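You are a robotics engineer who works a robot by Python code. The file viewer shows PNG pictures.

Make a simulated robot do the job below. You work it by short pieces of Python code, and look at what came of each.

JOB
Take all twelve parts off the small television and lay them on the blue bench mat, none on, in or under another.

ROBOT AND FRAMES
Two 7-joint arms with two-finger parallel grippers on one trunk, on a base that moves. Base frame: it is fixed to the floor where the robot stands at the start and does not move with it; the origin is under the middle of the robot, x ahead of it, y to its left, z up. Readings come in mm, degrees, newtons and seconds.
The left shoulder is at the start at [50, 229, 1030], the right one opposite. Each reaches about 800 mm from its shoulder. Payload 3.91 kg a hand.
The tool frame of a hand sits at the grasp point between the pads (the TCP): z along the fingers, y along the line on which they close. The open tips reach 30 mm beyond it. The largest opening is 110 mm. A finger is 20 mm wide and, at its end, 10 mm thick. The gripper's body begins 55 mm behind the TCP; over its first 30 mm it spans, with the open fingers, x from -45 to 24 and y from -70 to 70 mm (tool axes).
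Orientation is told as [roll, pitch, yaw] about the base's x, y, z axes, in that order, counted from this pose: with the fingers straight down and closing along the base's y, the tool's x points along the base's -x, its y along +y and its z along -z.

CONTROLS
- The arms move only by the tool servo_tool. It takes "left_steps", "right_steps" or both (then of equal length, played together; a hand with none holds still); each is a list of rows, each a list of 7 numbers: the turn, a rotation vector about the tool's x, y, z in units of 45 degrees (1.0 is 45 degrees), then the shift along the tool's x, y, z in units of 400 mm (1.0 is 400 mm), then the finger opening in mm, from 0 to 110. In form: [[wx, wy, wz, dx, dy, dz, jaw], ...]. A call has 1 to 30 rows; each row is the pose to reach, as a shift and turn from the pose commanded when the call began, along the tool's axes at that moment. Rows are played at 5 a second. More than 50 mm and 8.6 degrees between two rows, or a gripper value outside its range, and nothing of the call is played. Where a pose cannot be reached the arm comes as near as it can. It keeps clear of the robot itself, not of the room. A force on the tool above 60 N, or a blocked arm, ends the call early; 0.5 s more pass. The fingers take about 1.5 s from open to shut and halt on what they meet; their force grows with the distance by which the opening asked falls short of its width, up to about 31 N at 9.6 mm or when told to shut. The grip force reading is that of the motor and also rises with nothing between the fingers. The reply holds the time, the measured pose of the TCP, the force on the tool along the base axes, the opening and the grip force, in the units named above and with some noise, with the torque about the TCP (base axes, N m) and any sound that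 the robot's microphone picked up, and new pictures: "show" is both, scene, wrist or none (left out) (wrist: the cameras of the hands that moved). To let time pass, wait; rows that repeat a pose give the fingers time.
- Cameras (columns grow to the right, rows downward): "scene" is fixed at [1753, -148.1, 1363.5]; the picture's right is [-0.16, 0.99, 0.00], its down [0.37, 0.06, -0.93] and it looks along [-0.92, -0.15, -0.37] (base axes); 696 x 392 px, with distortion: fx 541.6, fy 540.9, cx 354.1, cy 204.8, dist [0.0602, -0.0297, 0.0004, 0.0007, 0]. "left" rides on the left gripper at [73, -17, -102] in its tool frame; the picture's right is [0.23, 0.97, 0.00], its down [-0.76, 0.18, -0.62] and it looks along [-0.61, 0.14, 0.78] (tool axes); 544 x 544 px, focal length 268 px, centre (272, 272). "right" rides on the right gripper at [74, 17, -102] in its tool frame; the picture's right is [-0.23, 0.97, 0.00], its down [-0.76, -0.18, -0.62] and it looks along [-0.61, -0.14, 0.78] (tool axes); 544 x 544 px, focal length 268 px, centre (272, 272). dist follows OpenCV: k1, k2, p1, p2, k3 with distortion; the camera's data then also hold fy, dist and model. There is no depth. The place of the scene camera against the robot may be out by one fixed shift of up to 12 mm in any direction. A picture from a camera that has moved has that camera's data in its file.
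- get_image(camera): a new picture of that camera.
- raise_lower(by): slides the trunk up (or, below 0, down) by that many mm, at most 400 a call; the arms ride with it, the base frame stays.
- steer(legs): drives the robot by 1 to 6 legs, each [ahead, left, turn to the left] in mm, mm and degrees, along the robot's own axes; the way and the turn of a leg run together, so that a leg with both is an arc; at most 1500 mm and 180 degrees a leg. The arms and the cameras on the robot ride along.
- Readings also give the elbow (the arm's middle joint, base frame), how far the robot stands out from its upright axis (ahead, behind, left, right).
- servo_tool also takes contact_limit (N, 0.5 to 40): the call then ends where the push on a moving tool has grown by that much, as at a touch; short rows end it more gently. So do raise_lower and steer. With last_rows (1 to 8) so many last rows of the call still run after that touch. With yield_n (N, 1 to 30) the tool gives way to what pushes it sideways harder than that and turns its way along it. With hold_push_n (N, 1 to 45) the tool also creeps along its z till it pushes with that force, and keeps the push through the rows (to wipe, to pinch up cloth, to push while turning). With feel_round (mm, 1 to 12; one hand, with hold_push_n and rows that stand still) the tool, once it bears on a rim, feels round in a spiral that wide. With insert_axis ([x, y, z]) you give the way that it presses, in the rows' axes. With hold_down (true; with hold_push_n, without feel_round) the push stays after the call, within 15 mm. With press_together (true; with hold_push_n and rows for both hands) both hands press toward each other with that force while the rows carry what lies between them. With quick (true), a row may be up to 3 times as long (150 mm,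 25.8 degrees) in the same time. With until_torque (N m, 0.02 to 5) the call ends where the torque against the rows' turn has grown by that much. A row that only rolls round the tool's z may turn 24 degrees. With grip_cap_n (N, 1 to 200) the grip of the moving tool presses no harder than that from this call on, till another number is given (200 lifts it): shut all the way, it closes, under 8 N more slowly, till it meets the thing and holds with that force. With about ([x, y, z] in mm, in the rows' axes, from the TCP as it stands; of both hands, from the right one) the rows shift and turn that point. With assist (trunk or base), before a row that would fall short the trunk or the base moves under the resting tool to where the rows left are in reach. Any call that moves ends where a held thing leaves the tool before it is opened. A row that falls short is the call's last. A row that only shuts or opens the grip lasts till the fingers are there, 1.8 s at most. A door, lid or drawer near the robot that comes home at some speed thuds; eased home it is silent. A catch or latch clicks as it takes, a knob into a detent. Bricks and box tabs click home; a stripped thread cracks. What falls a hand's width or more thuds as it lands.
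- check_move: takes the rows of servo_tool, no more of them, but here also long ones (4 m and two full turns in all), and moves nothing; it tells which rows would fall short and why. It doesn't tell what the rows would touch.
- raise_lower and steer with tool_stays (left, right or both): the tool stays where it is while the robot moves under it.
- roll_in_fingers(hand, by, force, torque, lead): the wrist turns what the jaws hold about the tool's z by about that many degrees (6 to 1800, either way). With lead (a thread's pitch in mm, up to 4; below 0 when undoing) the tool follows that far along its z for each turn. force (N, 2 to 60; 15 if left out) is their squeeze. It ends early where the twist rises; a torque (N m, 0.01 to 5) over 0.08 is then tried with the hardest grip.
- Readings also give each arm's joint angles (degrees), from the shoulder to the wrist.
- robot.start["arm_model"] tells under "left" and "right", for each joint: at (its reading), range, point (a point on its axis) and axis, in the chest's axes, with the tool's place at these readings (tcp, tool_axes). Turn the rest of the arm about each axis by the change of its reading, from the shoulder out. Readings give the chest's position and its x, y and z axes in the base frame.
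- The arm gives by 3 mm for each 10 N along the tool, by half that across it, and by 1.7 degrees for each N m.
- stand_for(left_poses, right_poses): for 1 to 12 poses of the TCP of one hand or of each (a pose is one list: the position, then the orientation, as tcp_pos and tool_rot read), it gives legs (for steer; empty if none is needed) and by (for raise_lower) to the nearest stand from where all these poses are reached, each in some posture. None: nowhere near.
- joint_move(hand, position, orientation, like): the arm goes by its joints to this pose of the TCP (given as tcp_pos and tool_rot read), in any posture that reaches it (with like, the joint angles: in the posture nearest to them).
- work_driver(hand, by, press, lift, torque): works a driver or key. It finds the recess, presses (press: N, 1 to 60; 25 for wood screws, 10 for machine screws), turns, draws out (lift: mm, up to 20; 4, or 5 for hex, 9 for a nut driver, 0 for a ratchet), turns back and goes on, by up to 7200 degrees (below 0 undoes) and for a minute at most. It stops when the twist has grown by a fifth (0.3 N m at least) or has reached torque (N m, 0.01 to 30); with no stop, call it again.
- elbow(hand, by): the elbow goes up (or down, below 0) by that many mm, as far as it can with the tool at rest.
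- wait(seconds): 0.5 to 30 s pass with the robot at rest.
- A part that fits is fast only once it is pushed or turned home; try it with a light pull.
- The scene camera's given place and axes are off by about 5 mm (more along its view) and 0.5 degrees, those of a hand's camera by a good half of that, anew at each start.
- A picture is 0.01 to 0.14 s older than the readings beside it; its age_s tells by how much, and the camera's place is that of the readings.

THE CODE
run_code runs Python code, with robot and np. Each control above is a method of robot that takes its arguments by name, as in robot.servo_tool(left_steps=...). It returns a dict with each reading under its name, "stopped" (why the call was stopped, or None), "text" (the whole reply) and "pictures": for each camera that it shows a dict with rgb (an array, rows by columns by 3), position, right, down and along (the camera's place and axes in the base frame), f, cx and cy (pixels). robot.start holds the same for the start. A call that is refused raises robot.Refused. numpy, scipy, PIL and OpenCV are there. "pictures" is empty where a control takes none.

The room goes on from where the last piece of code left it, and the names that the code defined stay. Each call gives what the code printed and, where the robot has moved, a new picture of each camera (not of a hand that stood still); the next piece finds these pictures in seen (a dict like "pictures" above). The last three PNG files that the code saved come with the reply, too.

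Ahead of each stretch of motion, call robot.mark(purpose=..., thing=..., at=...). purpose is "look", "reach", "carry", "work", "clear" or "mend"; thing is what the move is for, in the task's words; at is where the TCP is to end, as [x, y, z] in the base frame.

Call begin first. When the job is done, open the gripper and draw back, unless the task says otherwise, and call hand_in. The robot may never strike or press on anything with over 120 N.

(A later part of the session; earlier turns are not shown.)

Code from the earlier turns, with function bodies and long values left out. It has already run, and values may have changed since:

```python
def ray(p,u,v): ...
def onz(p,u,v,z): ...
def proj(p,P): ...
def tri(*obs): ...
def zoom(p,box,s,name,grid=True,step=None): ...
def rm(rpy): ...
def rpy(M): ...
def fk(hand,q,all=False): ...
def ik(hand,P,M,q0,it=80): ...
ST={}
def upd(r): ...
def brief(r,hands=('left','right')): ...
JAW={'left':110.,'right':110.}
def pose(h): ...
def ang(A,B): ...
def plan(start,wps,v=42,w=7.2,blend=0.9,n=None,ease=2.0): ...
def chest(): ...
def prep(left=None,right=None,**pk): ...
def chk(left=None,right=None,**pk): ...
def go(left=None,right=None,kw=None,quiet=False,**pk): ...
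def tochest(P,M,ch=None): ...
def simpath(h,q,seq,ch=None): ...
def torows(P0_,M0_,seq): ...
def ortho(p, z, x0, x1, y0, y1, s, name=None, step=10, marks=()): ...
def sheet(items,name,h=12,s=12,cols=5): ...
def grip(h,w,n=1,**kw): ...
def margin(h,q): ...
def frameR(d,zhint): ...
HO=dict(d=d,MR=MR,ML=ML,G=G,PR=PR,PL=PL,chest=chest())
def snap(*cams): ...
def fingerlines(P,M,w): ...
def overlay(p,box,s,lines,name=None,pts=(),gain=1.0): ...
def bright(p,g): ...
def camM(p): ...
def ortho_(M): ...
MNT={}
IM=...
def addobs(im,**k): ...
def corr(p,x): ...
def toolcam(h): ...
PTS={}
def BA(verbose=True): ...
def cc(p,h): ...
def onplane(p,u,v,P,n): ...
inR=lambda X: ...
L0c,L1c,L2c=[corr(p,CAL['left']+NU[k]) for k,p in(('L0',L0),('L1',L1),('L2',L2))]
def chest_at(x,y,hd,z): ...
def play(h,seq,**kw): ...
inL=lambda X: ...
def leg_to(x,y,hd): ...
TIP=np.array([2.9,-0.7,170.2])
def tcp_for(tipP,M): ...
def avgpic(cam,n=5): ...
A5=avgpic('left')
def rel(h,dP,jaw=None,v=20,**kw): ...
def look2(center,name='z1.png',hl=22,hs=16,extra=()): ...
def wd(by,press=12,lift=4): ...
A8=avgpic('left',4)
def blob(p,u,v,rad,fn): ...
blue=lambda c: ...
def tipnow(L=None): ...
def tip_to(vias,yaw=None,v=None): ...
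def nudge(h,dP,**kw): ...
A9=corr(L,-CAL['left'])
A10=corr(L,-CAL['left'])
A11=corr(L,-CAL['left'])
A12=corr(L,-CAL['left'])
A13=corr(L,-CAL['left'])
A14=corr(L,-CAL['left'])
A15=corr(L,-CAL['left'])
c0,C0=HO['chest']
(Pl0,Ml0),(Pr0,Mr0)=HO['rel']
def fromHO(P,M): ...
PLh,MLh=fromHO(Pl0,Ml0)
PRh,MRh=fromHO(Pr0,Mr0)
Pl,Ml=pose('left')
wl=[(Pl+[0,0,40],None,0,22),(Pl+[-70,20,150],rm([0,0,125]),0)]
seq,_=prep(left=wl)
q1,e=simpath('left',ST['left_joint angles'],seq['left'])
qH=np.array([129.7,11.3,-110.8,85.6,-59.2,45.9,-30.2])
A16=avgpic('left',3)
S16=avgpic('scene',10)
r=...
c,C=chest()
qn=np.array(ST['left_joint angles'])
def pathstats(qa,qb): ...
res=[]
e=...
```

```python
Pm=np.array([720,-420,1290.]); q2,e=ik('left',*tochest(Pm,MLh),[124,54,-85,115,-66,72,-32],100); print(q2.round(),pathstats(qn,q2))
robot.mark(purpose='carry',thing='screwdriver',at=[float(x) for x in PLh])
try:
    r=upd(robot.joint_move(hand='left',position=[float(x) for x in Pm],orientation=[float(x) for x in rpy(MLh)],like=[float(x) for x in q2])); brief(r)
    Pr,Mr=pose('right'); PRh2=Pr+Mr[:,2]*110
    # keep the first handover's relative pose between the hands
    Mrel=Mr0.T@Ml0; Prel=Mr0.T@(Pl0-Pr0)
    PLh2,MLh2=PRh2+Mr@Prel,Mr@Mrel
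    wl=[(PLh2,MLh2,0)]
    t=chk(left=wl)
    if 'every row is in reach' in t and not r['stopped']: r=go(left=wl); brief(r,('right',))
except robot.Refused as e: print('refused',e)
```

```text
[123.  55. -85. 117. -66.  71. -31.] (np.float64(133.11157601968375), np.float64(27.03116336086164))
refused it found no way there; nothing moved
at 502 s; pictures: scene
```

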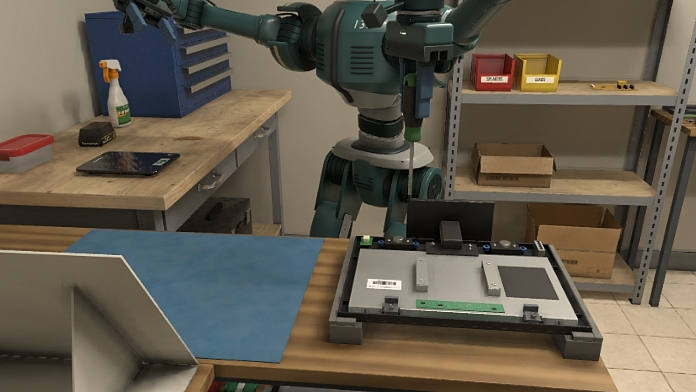

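```python
cands=[]
for P_,ori in [([720,-420,1330],rpy(MLh)),([740,-330,1290],rpy(MLh)),([740,-330,1290],[-15,13,70]),([760,-330,1300],[0,0,90]),([780,-280,1270],[0,0,110]),([780,-250,1240],rpy(MLh)),([800,-230,1230],[0,0,110]),([800,-200,1210],[0,0,120])]:
    for seed in ([120,60,-80,115,-62,78,-35],[100,70,-70,115,-80,85,-35],[140,60,-110,115,-58,70,-38]):
        q,e=ik('left',*tochest(P_,rm(ori)),seed,100)
        if e<1 and margin('left',q)>4 and q[1]<88:
            cands.append((P_,[float(x) for x in ori],[float(x) for x in q],pathstats(qn,q)))
done=False
for P_,ori,q,st in cands:
    if st[1]>60 or st[0]>210: continue
    try:
        r=upd(robot.joint_move(hand='left',position=[float(x) for x in P_],orientation=ori,like=q)); print('accepted',P_,np.round(ori),np.round(q),np.round(st)); brief(r); done=True; break
    except robot.Refused as e: print('refused',P_,np.round(ori),np.round(q),np.round(st),e)
```

```text
refused [720, -420, 1330] [-29.  27.  46.] [123.  52. -79. 111. -64.  77. -32.] [135.  13.] it found no way there; nothing moved
refused [720, -420, 1330] [-29.  27.  46.] [110.  50. -63. 111. -71.  86. -28.] [132.  16.] it found no way there; nothing moved
refused [720, -420, 1330] [-29.  27.  46.] [ 143.   52. -104.  111.  -54.   67.  -38.] [141.  14.] it found no way there; nothing moved
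refused [740, -330, 1290] [-29.  27.  46.] [119.  71. -79. 119. -61.  80. -43.] [141.   0.] it found no way there; nothing moved
refused [740, -330, 1290] [-29.  27.  46.] [105.  69. -62. 119. -64.  84. -40.] [132.   0.] it found no way there; nothing moved
accepted [740, -330, 1290] [-29.  27.  46.] [ 144.   71. -107.  119.  -56.   73.  -47.] [156.   6.]
t 508.0 stopped None base [303.2, -337.7, -28.3] chest [306.2, -336.2, 1222.7]
  left [740.7, -330.1, 1290.9] [-29.3, 26.5, 45.8] F [-0.2, 0.3, 0.2] M [0.06, 0.02, 0.01] w 31.3 g 30.9 q [139.5, 70.7, -101.2, 118.3, -56.4, 74.2, -46.1]
  right [626.0, -764.4, 1271.6] [-40.1, -48.6, 91.7] F [0.9, -0.8, -0.2] M [-0.02, 0.0, 0.02] w 60.0 g 0.0 q [117.0, 67.5, -97.7, 96.6, -37.0, 61.0, 103.7]
at 508 s; pictures: scene, left
```

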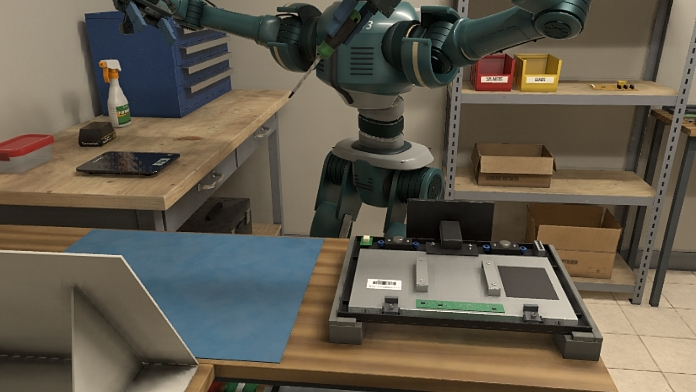

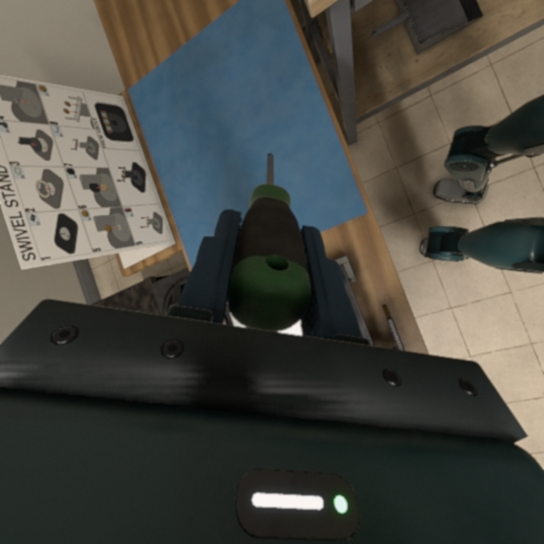

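```python
Pr,Mr=pose('right'); PRh2=Pr+Mr[:,2]*110
Mrel=Mr0.T@Ml0; Prel=Mr0.T@(Pl0-Pr0)
PLh2,MLh2=PRh2+Mr@Prel,Mr@Mrel
wl=[(PLh2,MLh2,0)]; wr=[(PRh2-Mr[:,2]*65,Mr,52)]
t=chk(left=wl,right=wr)
if 'every row is in reach' in t:
    robot.mark(purpose='carry',thing='screwdriver',at=[float(x) for x in PLh2])
    r=go(left=wl,right=wr)
    Q=snap('right','left','scene'); Pl,Ml=pose('left'); Pr,Mr=pose('right')
    pts=[Pl+Ml@np.array([1,-0.3,z]) for z in (-30,0,50,69,156)]
    print([(Mr.T@(X-Pr)).round(1) for X in pts])
    overlay(cc(Q['right'],'right'),(150,0,400,320),4,[],'z1.png',pts=pts,gain=1.4)
    overlay(cc(Q['left'],'left'),(170,0,370,280),4,fingerlines(Pr,Mr,ST['right_grip_width']),'z2.png',gain=1.4)
```

```text
10 rows: every row is in reach
t 510.6 stopped None base [303.2, -337.7, -28.3] chest [306.6, -337.6, 1226.2]
  left [706.6, -655.4, 1244.0] [-29.3, 26.5, 45.8] F [-0.3, 0.2, -1.1] M [0.02, -0.05, -0.01] w 31.3 g 30.9 q [123.8, 13.0, -103.8, 86.1, -68.1, 50.4, -26.3]
  right [654.5, -737.7, 1247.5] [-40.1, -48.3, 91.7] F [-0.1, 1.0, 0.1] M [-0.03, 0.01, -0.02] w 52.4 g 0.0 q [113.6, 63.7, -98.8, 98.7, -38.8, 53.9, 104.5]
 >> ["left joints allow a turn about the tool's z of: [150.0, -250.0]", "right joints allow a turn about the tool's z of: [90.0, -290.0]"]
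[array([-80.9,  -1.3,  79.6]), array([-51. ,  -1.7,  82. ]), array([-1.2, -2.3, 86.1]), array([17.8, -2.5, 87.6]), array([104.5,  -3.5,  94.7])]
at 511 s; pictures: scene, right, left, z1.png, z2.png
```

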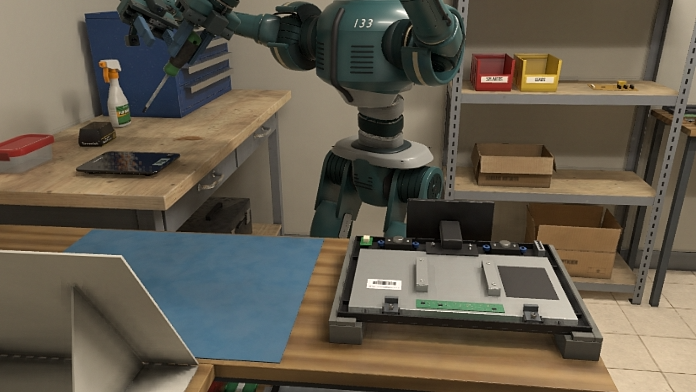

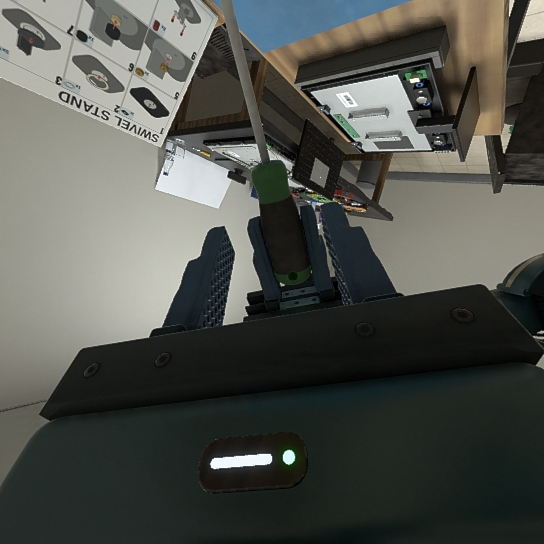

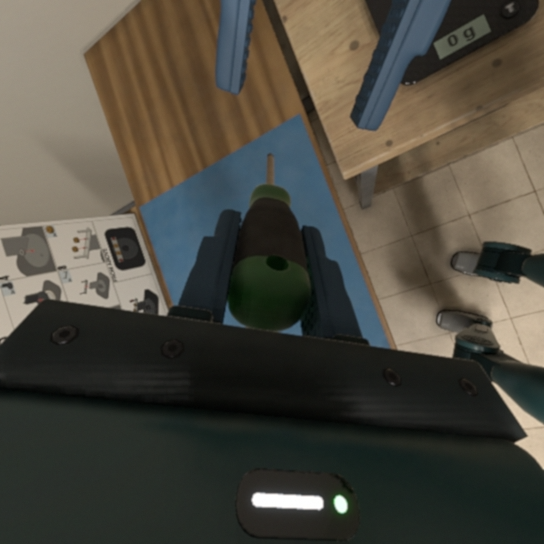

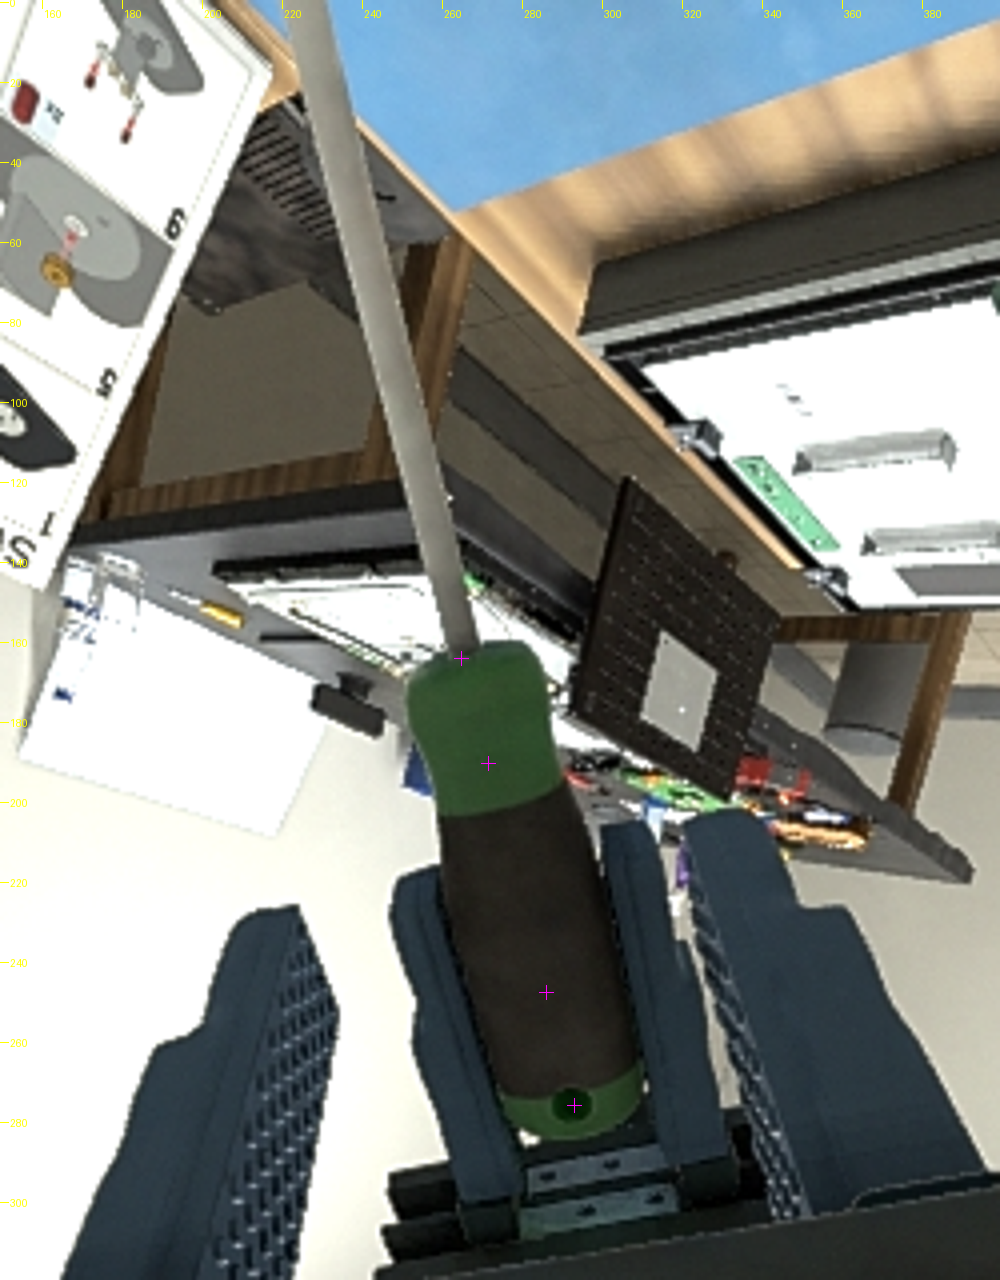

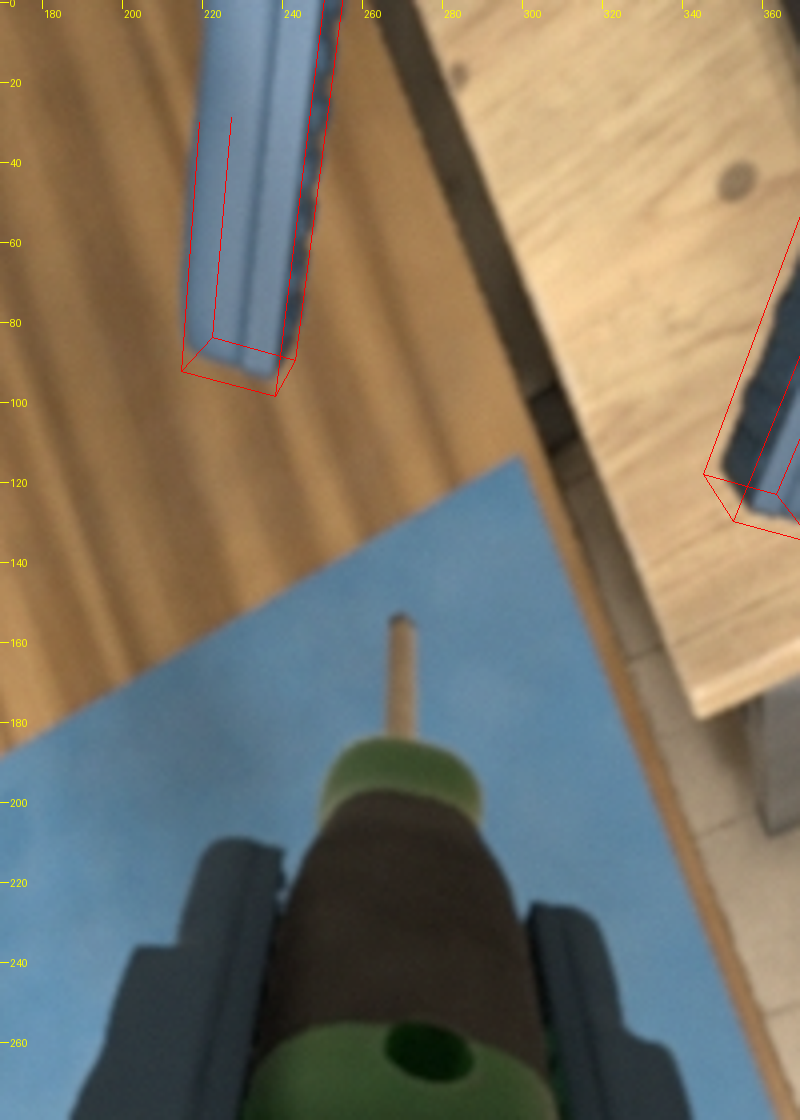

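```python
Pr,Mr=pose('right'); tgt=Pr+Mr@np.array([0,-2,65.])
robot.mark(purpose='reach',thing='screwdriver',at=[float(x) for x in tgt])
r=go(right=[(tgt,Mr,48,22)],ease=1.4)
if not r['stopped'] and np.linalg.norm(r['right_contact_force'])<4:
    r=grip('right',0); brief(r,('left',))
```

```text
t 512.0 stopped None base [303.2, -337.7, -28.3] chest [306.5, -337.6, 1226.2]
  right [696.2, -702.0, 1216.7] [-40.1, -48.5, 91.6] F [-0.8, 0.1, -0.3] M [-0.01, 0.01, 0.0] w 47.8 g 0.1 q [109.4, 56.1, -100.1, 98.4, -41.4, 45.1, 106.0]
 >> ["right joints allow a turn about the tool's z of: [100.0, -290.0]"]
t 512.8 stopped None base [303.2, -337.7, -28.3] chest [306.5, -337.6, 1226.2]
  right [695.6, -701.5, 1216.6] [-39.9, -48.3, 91.7] F [-2.0, 0.9, 0.1] M [0.0, 0.02, 0.06] w 25.9 g 31.2 q [109.5, 56.1, -100.1, 98.6, -41.4, 45.2, 106.1]
 >> ["right joints allow a turn about the tool's z of: [100.0, -290.0]"]
t 512.8 stopped None base [303.2, -337.7, -28.3] chest [306.5, -337.6, 1226.2]
  left [707.0, -654.2, 1244.6] [-29.6, 26.5, 45.9] F [2.0, -0.9, -0.4] M [-0.02, -0.03, 0.04] w 31.3 g 31.3 q [123.9, 13.0, -103.9, 86.0, -68.3, 50.3, -26.2]
at 513 s; pictures: scene, right
```

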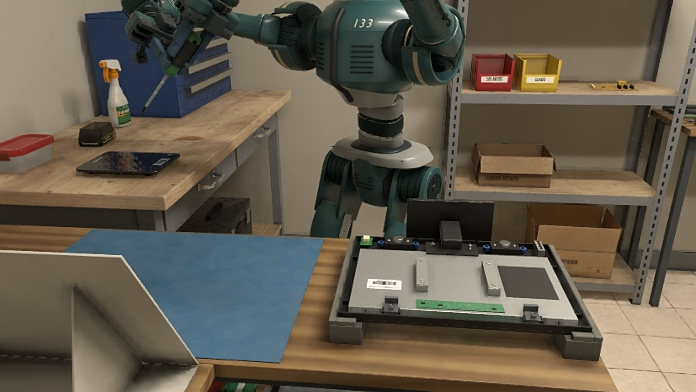

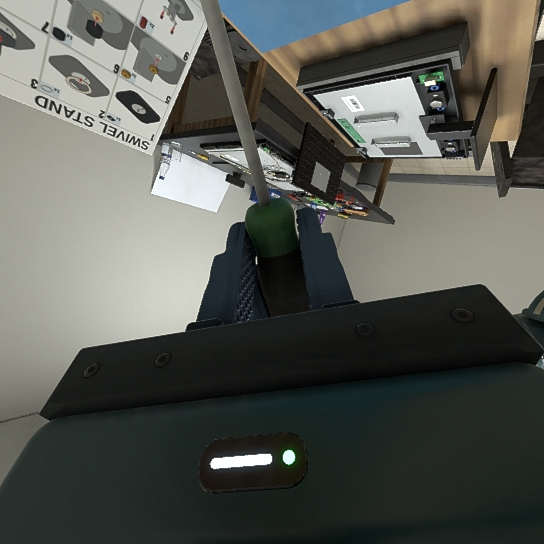

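```python
LA={k:cc(v,'left') for k,v in dict(A5=A5,A7=IM['A7'][1],A8=A8,A9=A9,A10=A10,A11=A11,A12=A12,A13=A13,A14=A14,A15=A15,A16=A16).items()}
ortho(bright(LA['A8'],1.6),873,715,825,-330,100,3.6,'z1.png',step=20)
ortho(bright(L1c,1.5),873,715,825,-330,100,3.6,'z2.png',step=20)
zoom(bright(LA['A8'],1.6),(10,10,190,140),8,'z3.png')
```

```text
at 513 s; pictures: z1.png, z2.png, z3.png
```

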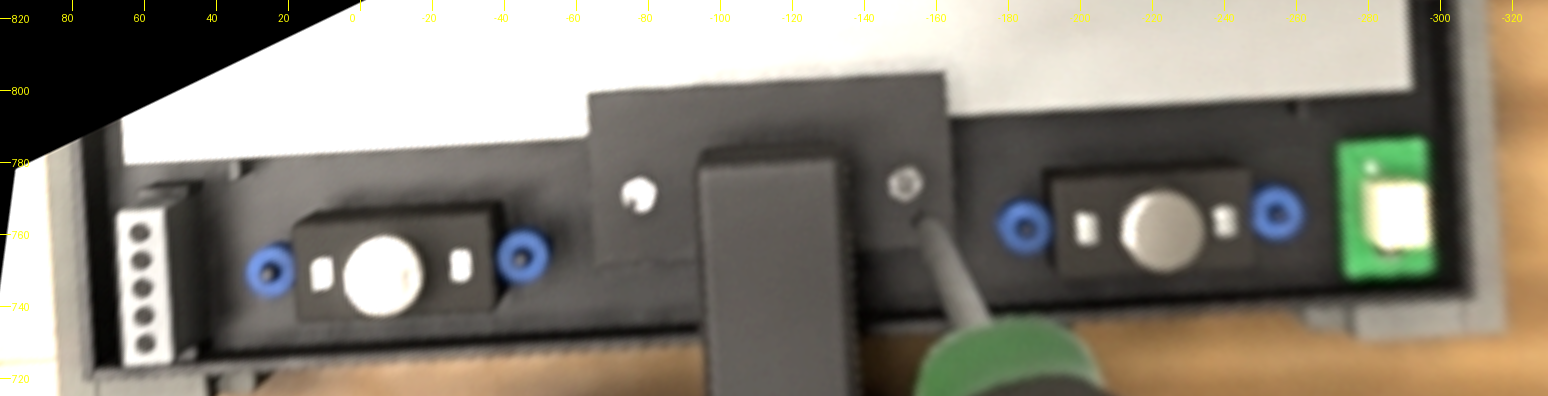

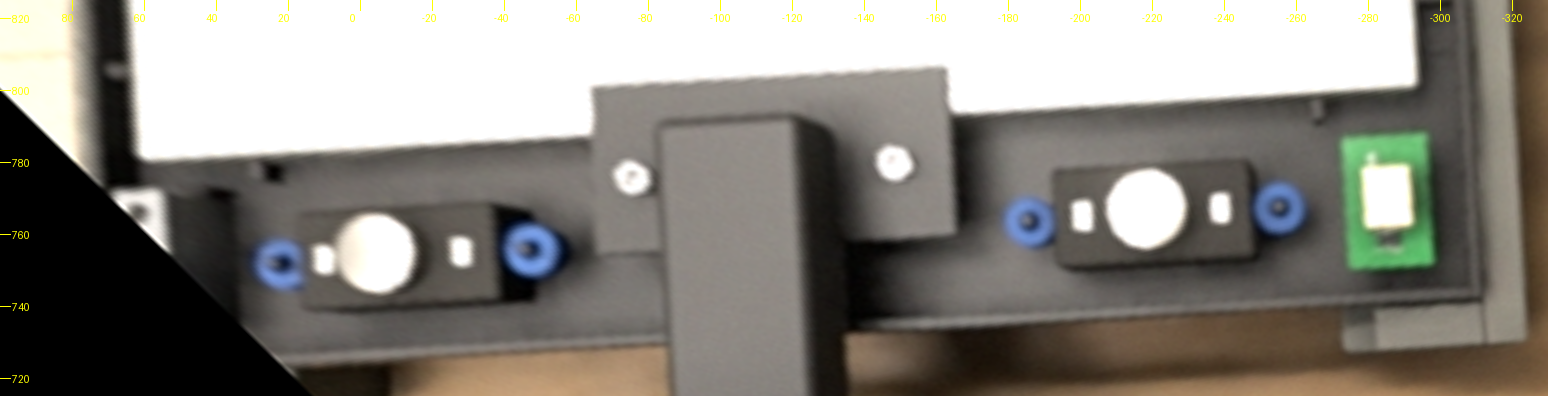

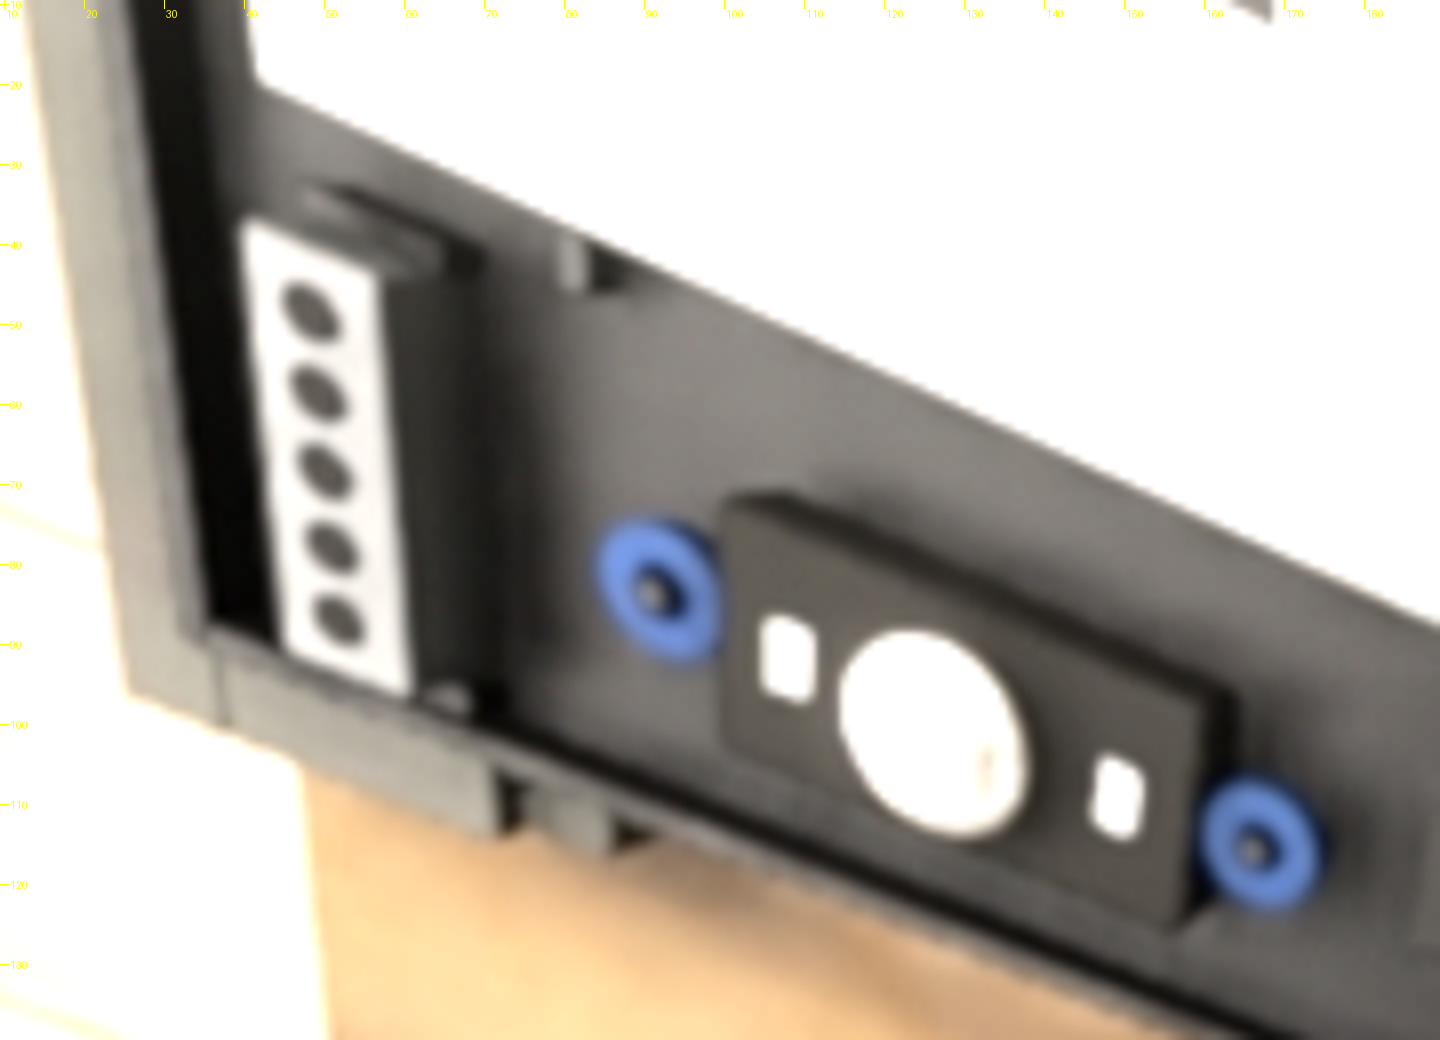

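```python
TVY=3.3
def toolfrom(p,h):
    t,Mm=MNT[h]; M=ortho_(camM(p))@Mm.T; return p['position']-M@t,M
def playboth(sl,sr,**kw):
    N=max(len(sl),len(sr)); sl=sl+[sl[-1]]*(N-len(sl)); sr=sr+[sr[-1]]*(N-len(sr))
    rows=dict(left_steps=[[float(x) for x in r] for r in torows(*pose('left'),sl)],right_steps=[[float(x) for x in r] for r in torows(*pose('right'),sr)])
    t=robot.check_move(**rows)['text']; print(N,'rows:',t)
    if 'every row is in reach' not in t: return None
    r=upd(robot.servo_tool(**rows,**kw)); JAW['left']=sl[-1][2]; JAW['right']=sr[-1][2]; brief(r)
    extra=[l for l in r['text'].split('\n') if not l.startswith(('t:','left_','right_','trunk travel','robot x','stands out','chest'))]
    if extra: print(' >>',extra)
    return r
Pl,Ml=pose('left'); Pr,Mr=pose('right'); c,C=chest()
sR2=np.array([777.5,-150.2,881.0])
hov=sR2+[0,0,25+45+85]     # the trunk then comes down by 85
sl=[(Pl,Ml,46.)]+plan((Pl,Ml,46.),[(Pl-Ml[:,2]*85,Ml,48,30),([760,-300,1200],rm([0,0,80]),30),(hov,rm([0,0,90+TVY]),24)])
park=c+C@np.array([400,-400,-10.]); Mpark=C@rm([0,0,165])
sr=[(Pr,Mr,0.)]*5+plan((Pr,Mr,0.),[(park,Mpark,0)])
print(len(sl),len(sr),park)
robot.mark(purpose='reach',thing='stand screw (right)',at=[777.5,-150.2,904])
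r=playboth(sl,sr)
if r and not r['stopped']:
    r=upd(robot.raise_lower(by=-85)); brief(r)
```

```text
19 19 [ 469.74 -879.24 1216.16]
19 rows: every row is in reach
t 517.5 stopped None base [303.2, -337.7, -28.3] chest [306.5, -337.6, 1225.8]
  left [772.4, -149.6, 1034.0] [0.5, 0.0, 93.6] F [0.4, -0.2, 0.1] M [0.02, -0.02, 0.0] w 24.8 g 0.1 q [126.1, 91.0, -126.1, 125.1, -90.1, 90.5, -24.0]
  right [467.6, -877.7, 1214.0] [-0.4, 0.1, 136.4] F [0.1, -0.3, 0.5] M [-0.02, -0.02, 0.01] w 25.8 g 30.9 q [127.5, 71.5, -102.6, 98.8, -74.3, 110.6, 44.2]
 >> ["left joints allow a turn about the tool's z of: [140.0, -190.0]", "right joints allow a turn about the tool's z of: [130.0, -210.0]"]
t 519.2 stopped None base [303.2, -337.7, -28.3] chest [306.0, -338.2, 1140.5]
  left [774.3, -152.3, 949.7] [0.5, 0.0, 93.6] F [-0.1, -0.8, 0.0] M [-0.02, -0.03, -0.01] w 24.8 g 0.0 q [128.2, 90.8, -128.0, 124.9, -90.0, 90.6, -24.0]
  right [469.7, -878.6, 1131.2] [-0.4, 0.1, 136.4] F [0.3, 0.3, 0.8] M [-0.01, -0.01, 0.03] w 25.9 g 31.1 q [128.3, 71.2, -103.5, 98.5, -74.0, 110.5, 44.1]
at 519 s; pictures: scene, right, left
```

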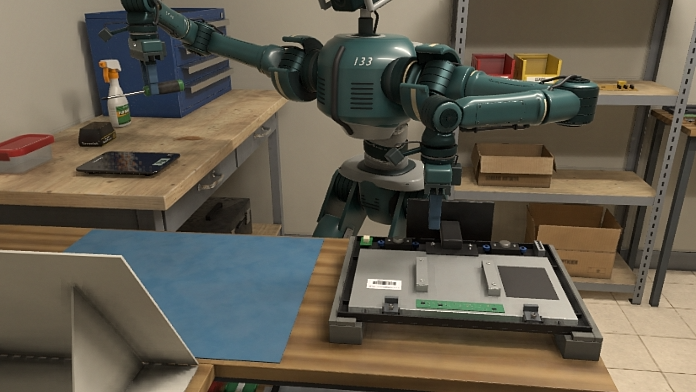

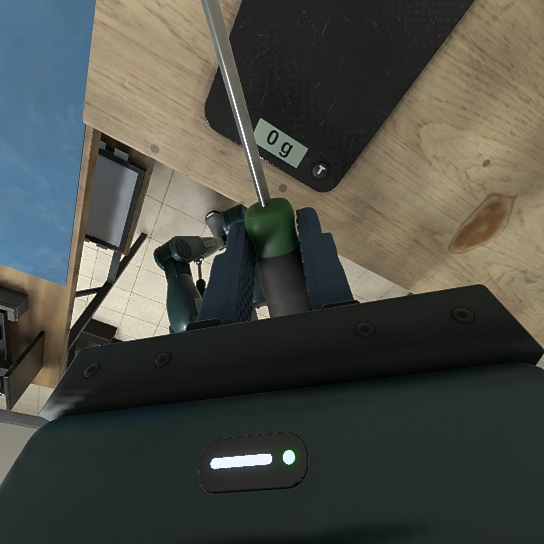

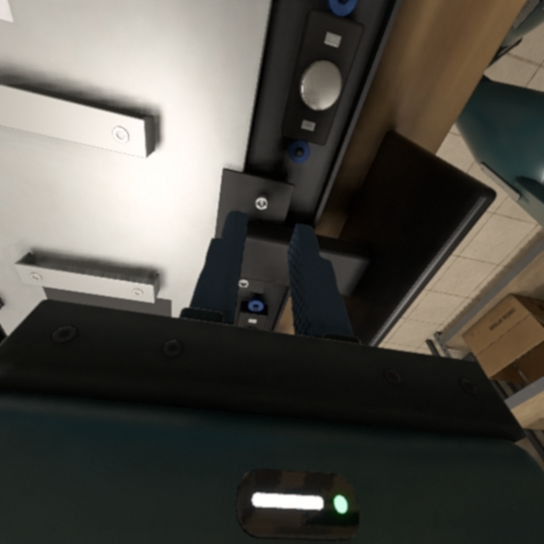

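```python
B1=avgpic('left',3); Lb=cc(B1,'left')
zoom(bright(B1,1.8),(200,130,340,320),7,'z1.png')
print(toolfrom(B1,'left')[0], proj(Lb,PTS['plFR']),proj(Lb,PTS['plNR']),proj(Lb,PTS['g2']),proj(Lb,sR2))
```

```text
[ 772.97466533 -150.36507277  948.165063  ] [222.50405023 166.60543228] [294.07049901 184.21419861] [298.64290796 150.44573694] [261.24657489 201.17978271]
at 519 s; pictures: z1.png
```

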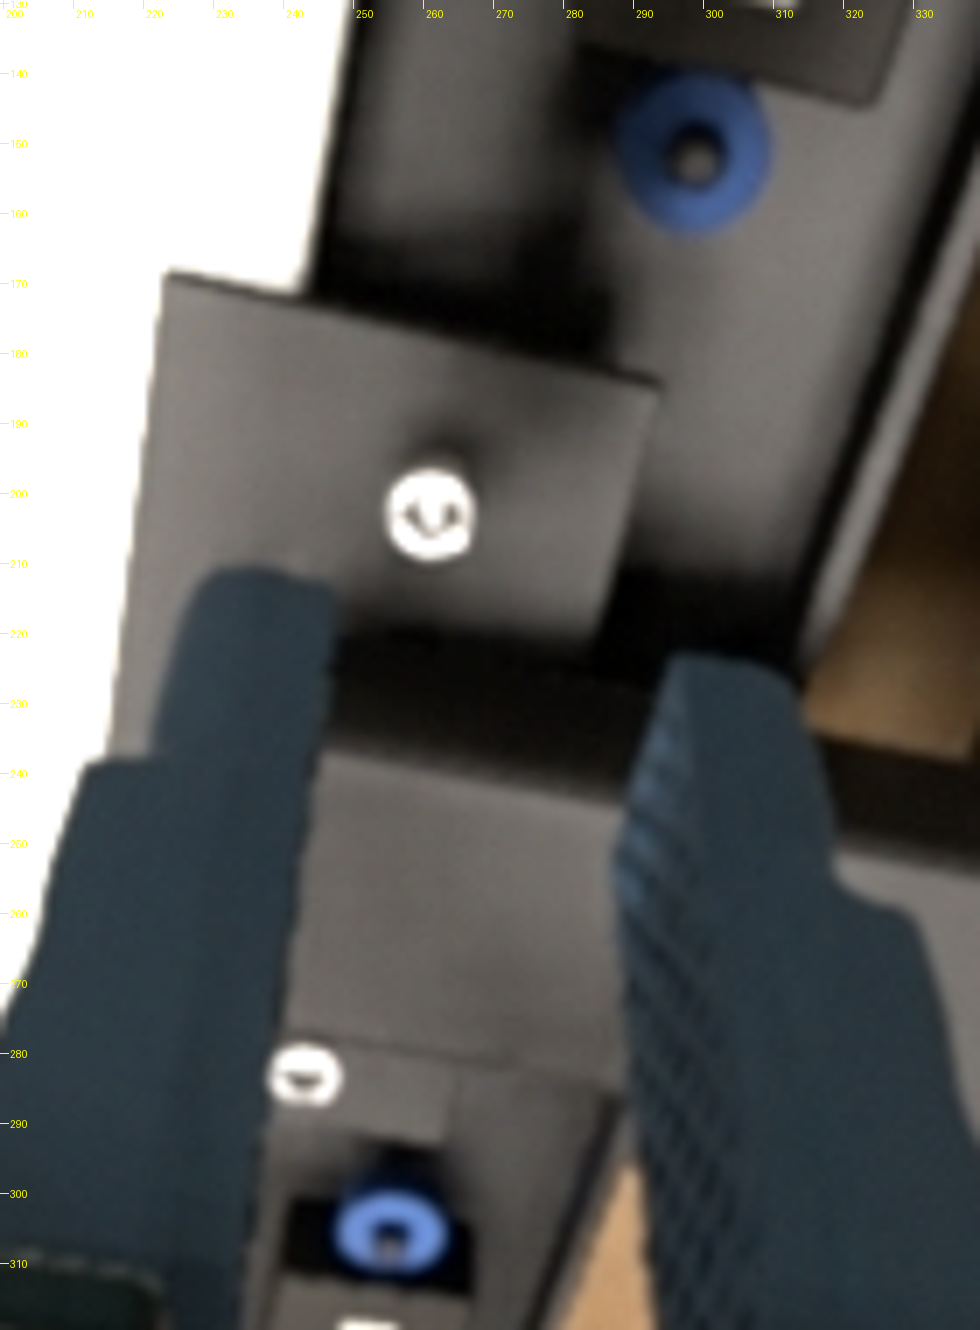

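```python
def truetcp(h,p=None):
    p=p or robot.get_image(camera=h)['pictures'][h]; return toolfrom(p,h)[0]
def creep(h,dz,step=1.2,lim=3.0,back=1.0):
    P,M=pose(h); n=int(np.ceil(abs(dz)/step)); u=M.T@np.array([0,0,np.sign(dz)])
    rows=[[0,0,0,*[float(x) for x in u*abs(dz)*(i+1)/n/400],JAW[h]] for i in range(n)]
    r=upd(robot.servo_tool(**{h+'_steps':rows},contact_limit=lim)); brief(r,(h,))
    extra=[l for l in r['text'].split('\n') if not l.startswith(('t:','left_','right_','trunk travel','robot x','stands out','chest'))]
    if extra: print(' >>',extra)
    return r
X=onz(Lb,261.1,203.0,881); print(X)
T=truetcp('left',B1); Pl,Ml=pose('left'); Mg=rm([0,0,90+TVY])
dP=np.array([X[0]-T[0],X[1]-1.0-T[1],909-T[2]])
r=go(left=[(Pl+[dP[0],dP[1],dP[2]*0.45],Mg,21,20),(Pl+dP,Mg,20,16)],ease=1.0)
print(truetcp('left'))
r=creep('left',-9)
B2=avgpic('left',3); print(truetcp('left',B2))
zoom(bright(B2,1.8),(210,180,330,290),8,'z1.png')
zoom(bright(avgpic('scene',6),1.8),(410,210,470,260),14,'z2.png')
```

```text
[ 777.26009003 -148.94573263  881.        ]
t 520.2 stopped None base [303.2, -337.7, -28.3] chest [306.1, -338.3, 1140.6]
  left [775.7, -150.6, 909.5] [-0.1, -0.1, 93.1] F [0.2, -0.5, -0.7] M [-0.01, 0.0, 0.04] w 20.7 g 0.1 q [122.7, 90.1, -131.0, 123.9, -94.8, 83.2, -24.7]
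 >> ["left joints allow a turn about the tool's z of: [140.0, -190.0]"]
[ 775.8809344  -149.88357293  909.00620515]
t 522.1 stopped stopped in row 7 (left hand): the force on the tool changed by as much as was asked; the commanded pose now lies on the row's line, as far along as the tool got base [303.2, -337.7, -28.3] chest [306.0, -338.3, 1140.5]
  left [777.1, -150.6, 904.9] [-0.1, -0.1, 93.1] F [-0.2, 0.1, -0.1] M [-0.01, -0.02, 0.03] w 20.7 g 0.0 q [121.8, 89.6, -131.2, 123.7, -95.2, 82.1, -24.4]
 >> ["left joints allow a turn about the tool's z of: [140.0, -190.0]", "stopped in row 7 (left hand): the force on the tool changed by as much as was asked; the commanded pose now lies on the row's line, as far along as the tool got"]
[ 777.26027035 -151.52519405  904.84001337]
at 522 s; pictures: scene, left, z1.png, z2.png
```

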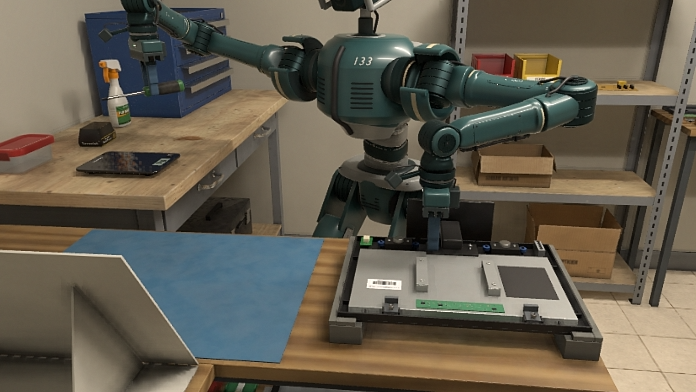

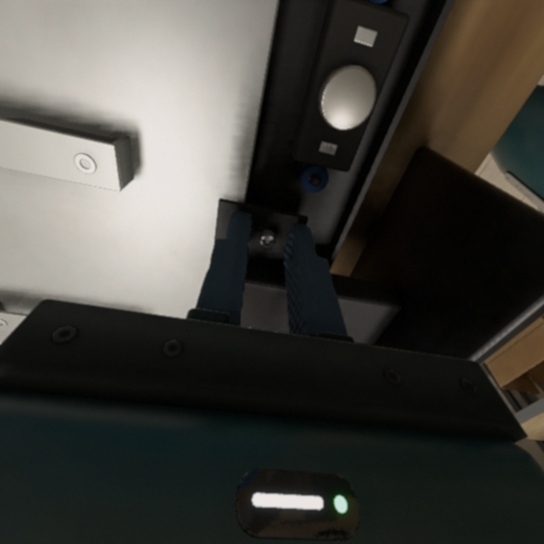

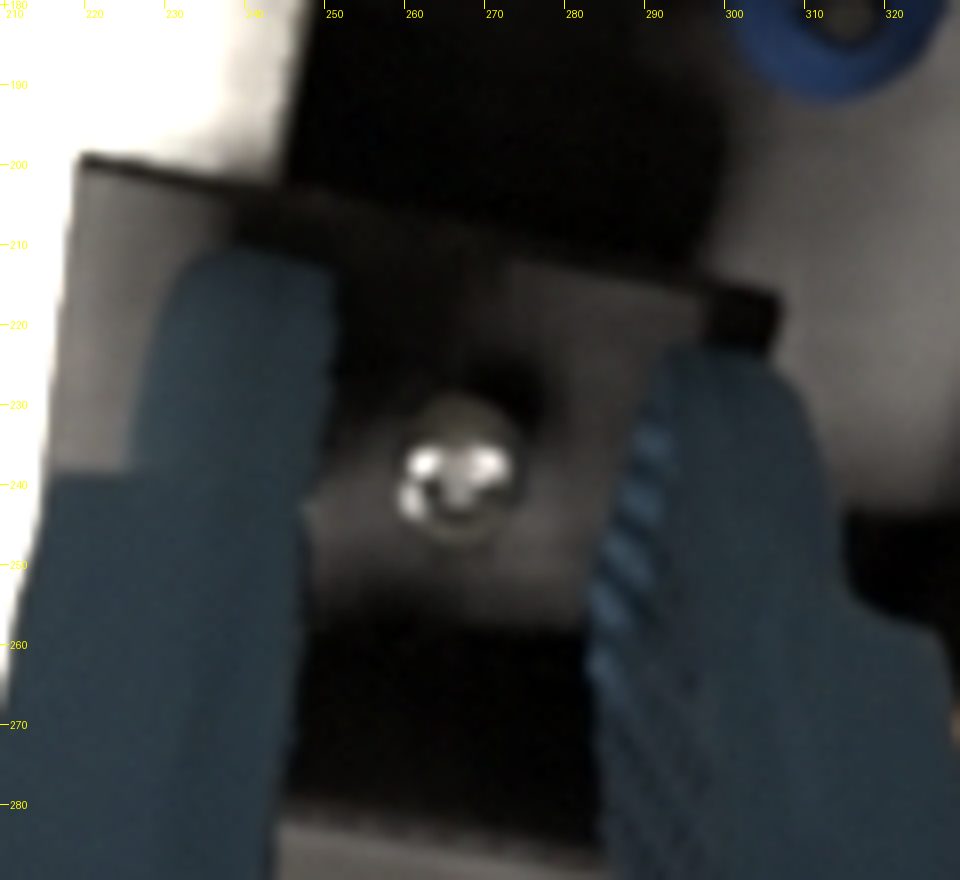

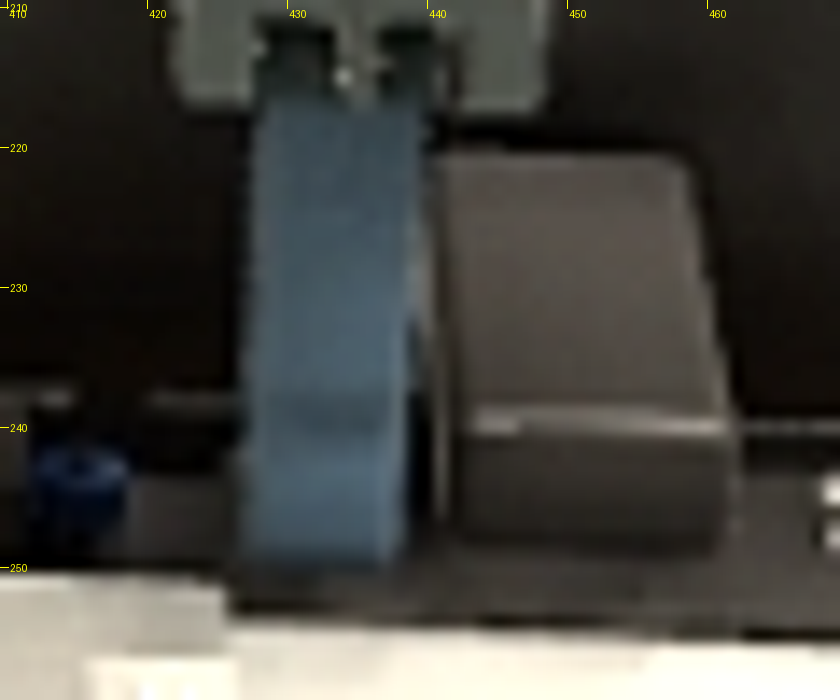

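```python
r=upd(robot.servo_tool(left_steps=[[0,0,0,0,0,-0.6/400,0.0],[0,0,0,0,0,-0.6/400,0.0]],grip_cap_n=18)); JAW['left']=0.; brief(r,('left',))
if r['left_grasp_force']<10: r=grip('left',0)
if 5<r['left_grip_width']<12:
    robot.mark(purpose='work',thing='stand screw (right)',at=[777,-151,925])
    r=creep('left',20,step=2.5,lim=6)
    B3=avgpic('left',3)
    zoom(bright(B3,1.8),(210,180,330,290),8,'z1.png')
    zoom(bright(avgpic('scene',6),1.8),(410,210,470,260),14,'z2.png')
```

```text
t 523.3 stopped None base [303.2, -337.7, -28.3] chest [306.4, -338.2, 1140.6]
  left [777.4, -150.3, 905.3] [-0.4, 0.0, 93.1] F [1.8, 1.3, 0.6] M [0.05, -0.06, 0.01] w 8.2 g 22.9 q [121.8, 90.0, -131.1, 124.0, -95.6, 82.2, -24.3]
t 525.3 stopped None base [303.2, -337.7, -28.3] chest [306.1, -338.3, 1140.6]
  left [777.3, -150.7, 925.8] [-0.3, 0.0, 93.0] F [-0.3, -0.4, 0.4] M [-0.04, 0.01, -0.01] w 8.2 g 23.4 q [123.4, 90.5, -128.1, 124.3, -93.1, 86.1, -24.8]
 >> ["left joints allow a turn about the tool's z of: [140.0, -190.0]"]
at 525 s; pictures: scene, left, z1.png, z2.png
```

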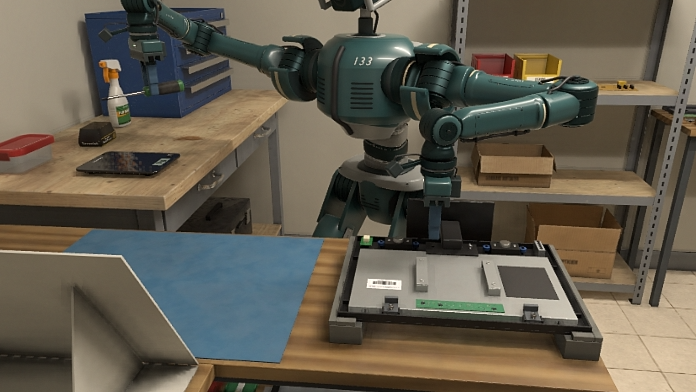

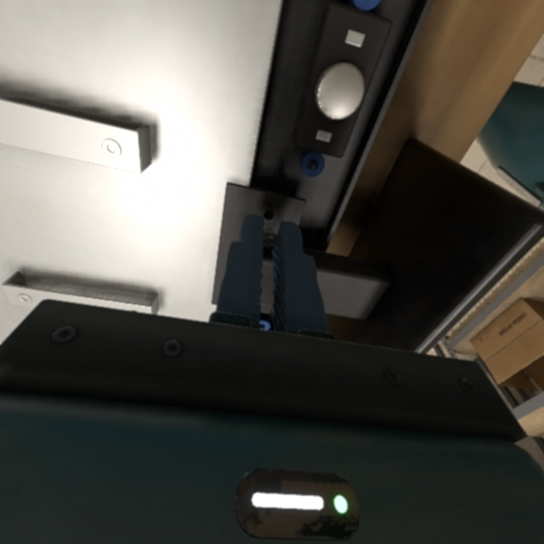

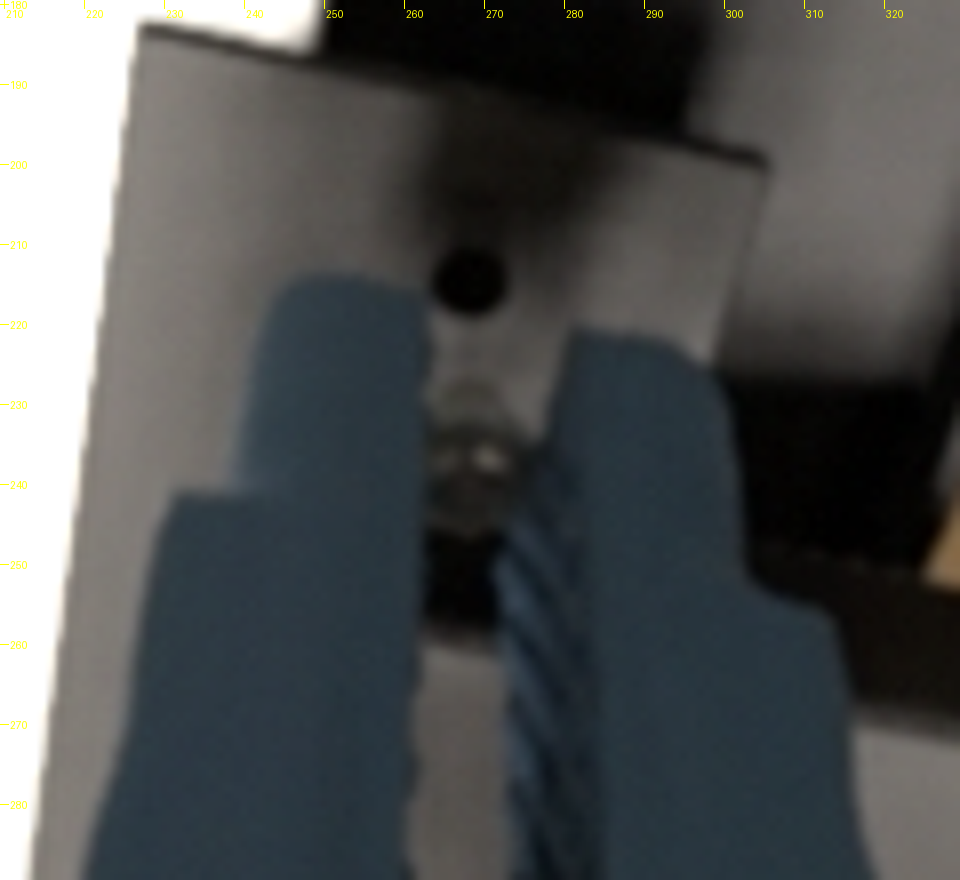

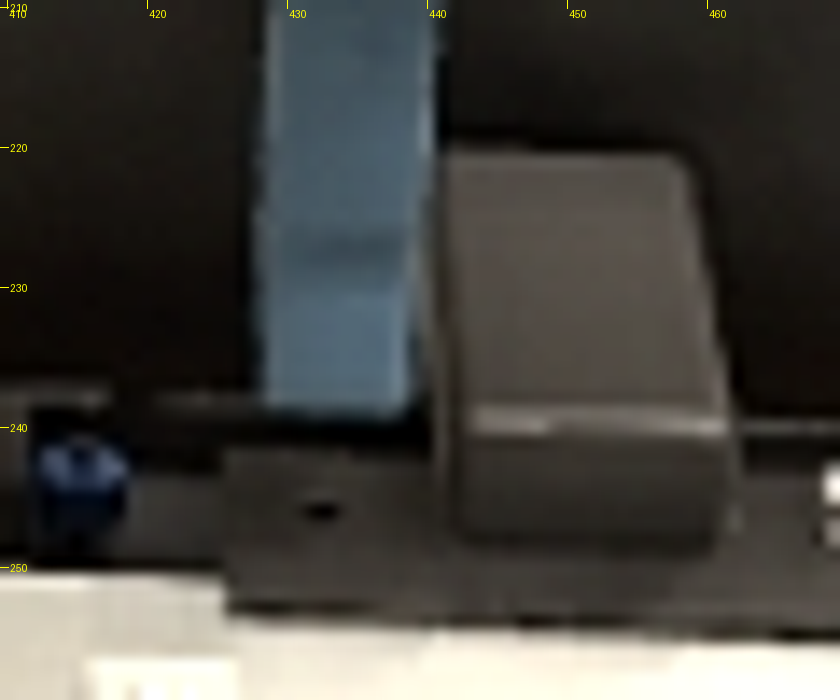

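```python
UA=np.array([np.cos(np.radians(3.25)),np.sin(np.radians(3.25)),0]); WA=np.array([UA[1],-UA[0],0]); MO=np.array([667.2,-395.4,0])
def mat(u,w,z): return MO+u*UA+w*WA+[0,0,z]
def carry(h,dst,M=None,zc=945,v=42,check=True,vend=16):
    P,M0=pose(h); M=M0 if M is None else M; dst=np.array(dst,float)
    hd=dst-P; hd[2]=0; hd/=np.linalg.norm(hd)
    wp=[]
    if P[2]<zc-3: wp.append(([*(P+hd*4)[:2],zc],M0,None,28))
    wp+=[([*(dst-hd*12)[:2],max(min(zc,dst[2]+75),dst[2]+35)],M,None,v),(dst+[0,0,16],M,None,26),(dst,M,None,vend)]
    if check:
        t=chk(**{h:wp})
        if 'every row is in reach' not in t: return None
    return go(**{h:wp},ease=1.6)
dst=mat(125,45,859)
robot.mark(purpose='carry',thing='stand screw (right)',at=[float(x) for x in mat(125,45,854)])
r=carry('left',dst,rm([0,0,90+TVY]))
if r and not r['stopped']:
    r=creep('left',-10,step=1.2,lim=2.5); print(truetcp('left'))
    zoom(bright(avgpic('left',3),1.5),(210,180,330,290),8,'z1.png')
```

```text
13 rows: every row is in reach
t 528.0 stopped None base [303.2, -337.7, -28.3] chest [304.3, -338.3, 1139.5]
  left [794.2, -433.3, 856.9] [0.1, -0.1, 93.0] F [0.5, 0.9, 0.3] M [0.02, 0.0, -0.02] w 8.2 g 23.4 q [98.3, 31.4, -118.1, 94.4, -84.1, 66.1, 1.2]
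 >> ["left joints allow a turn about the tool's z of: [170.0, -180.0]"]
t 529.5 stopped stopped in row 5 (left hand): the force on the tool changed by as much as was asked; the commanded pose now lies on the row's line, as far along as the tool got base [303.2, -337.7, -28.3] chest [304.2, -338.3, 1139.5]
  left [795.2, -433.0, 856.3] [0.1, -0.1, 93.0] F [-0.3, -0.3, 0.5] M [-0.01, -0.03, -0.01] w 8.2 g 22.6 q [98.0, 31.3, -118.1, 94.3, -84.3, 66.0, 1.3]
 >> ["left joints allow a turn about the tool's z of: [170.0, -180.0]", "stopped in row 5 (left hand): the force on the tool changed by as much as was asked; the commanded pose now lies on the row's line, as far along as the tool got"]
[ 794.01899477 -433.02952443  854.69073363]
at 530 s; pictures: scene, left, z1.png
```

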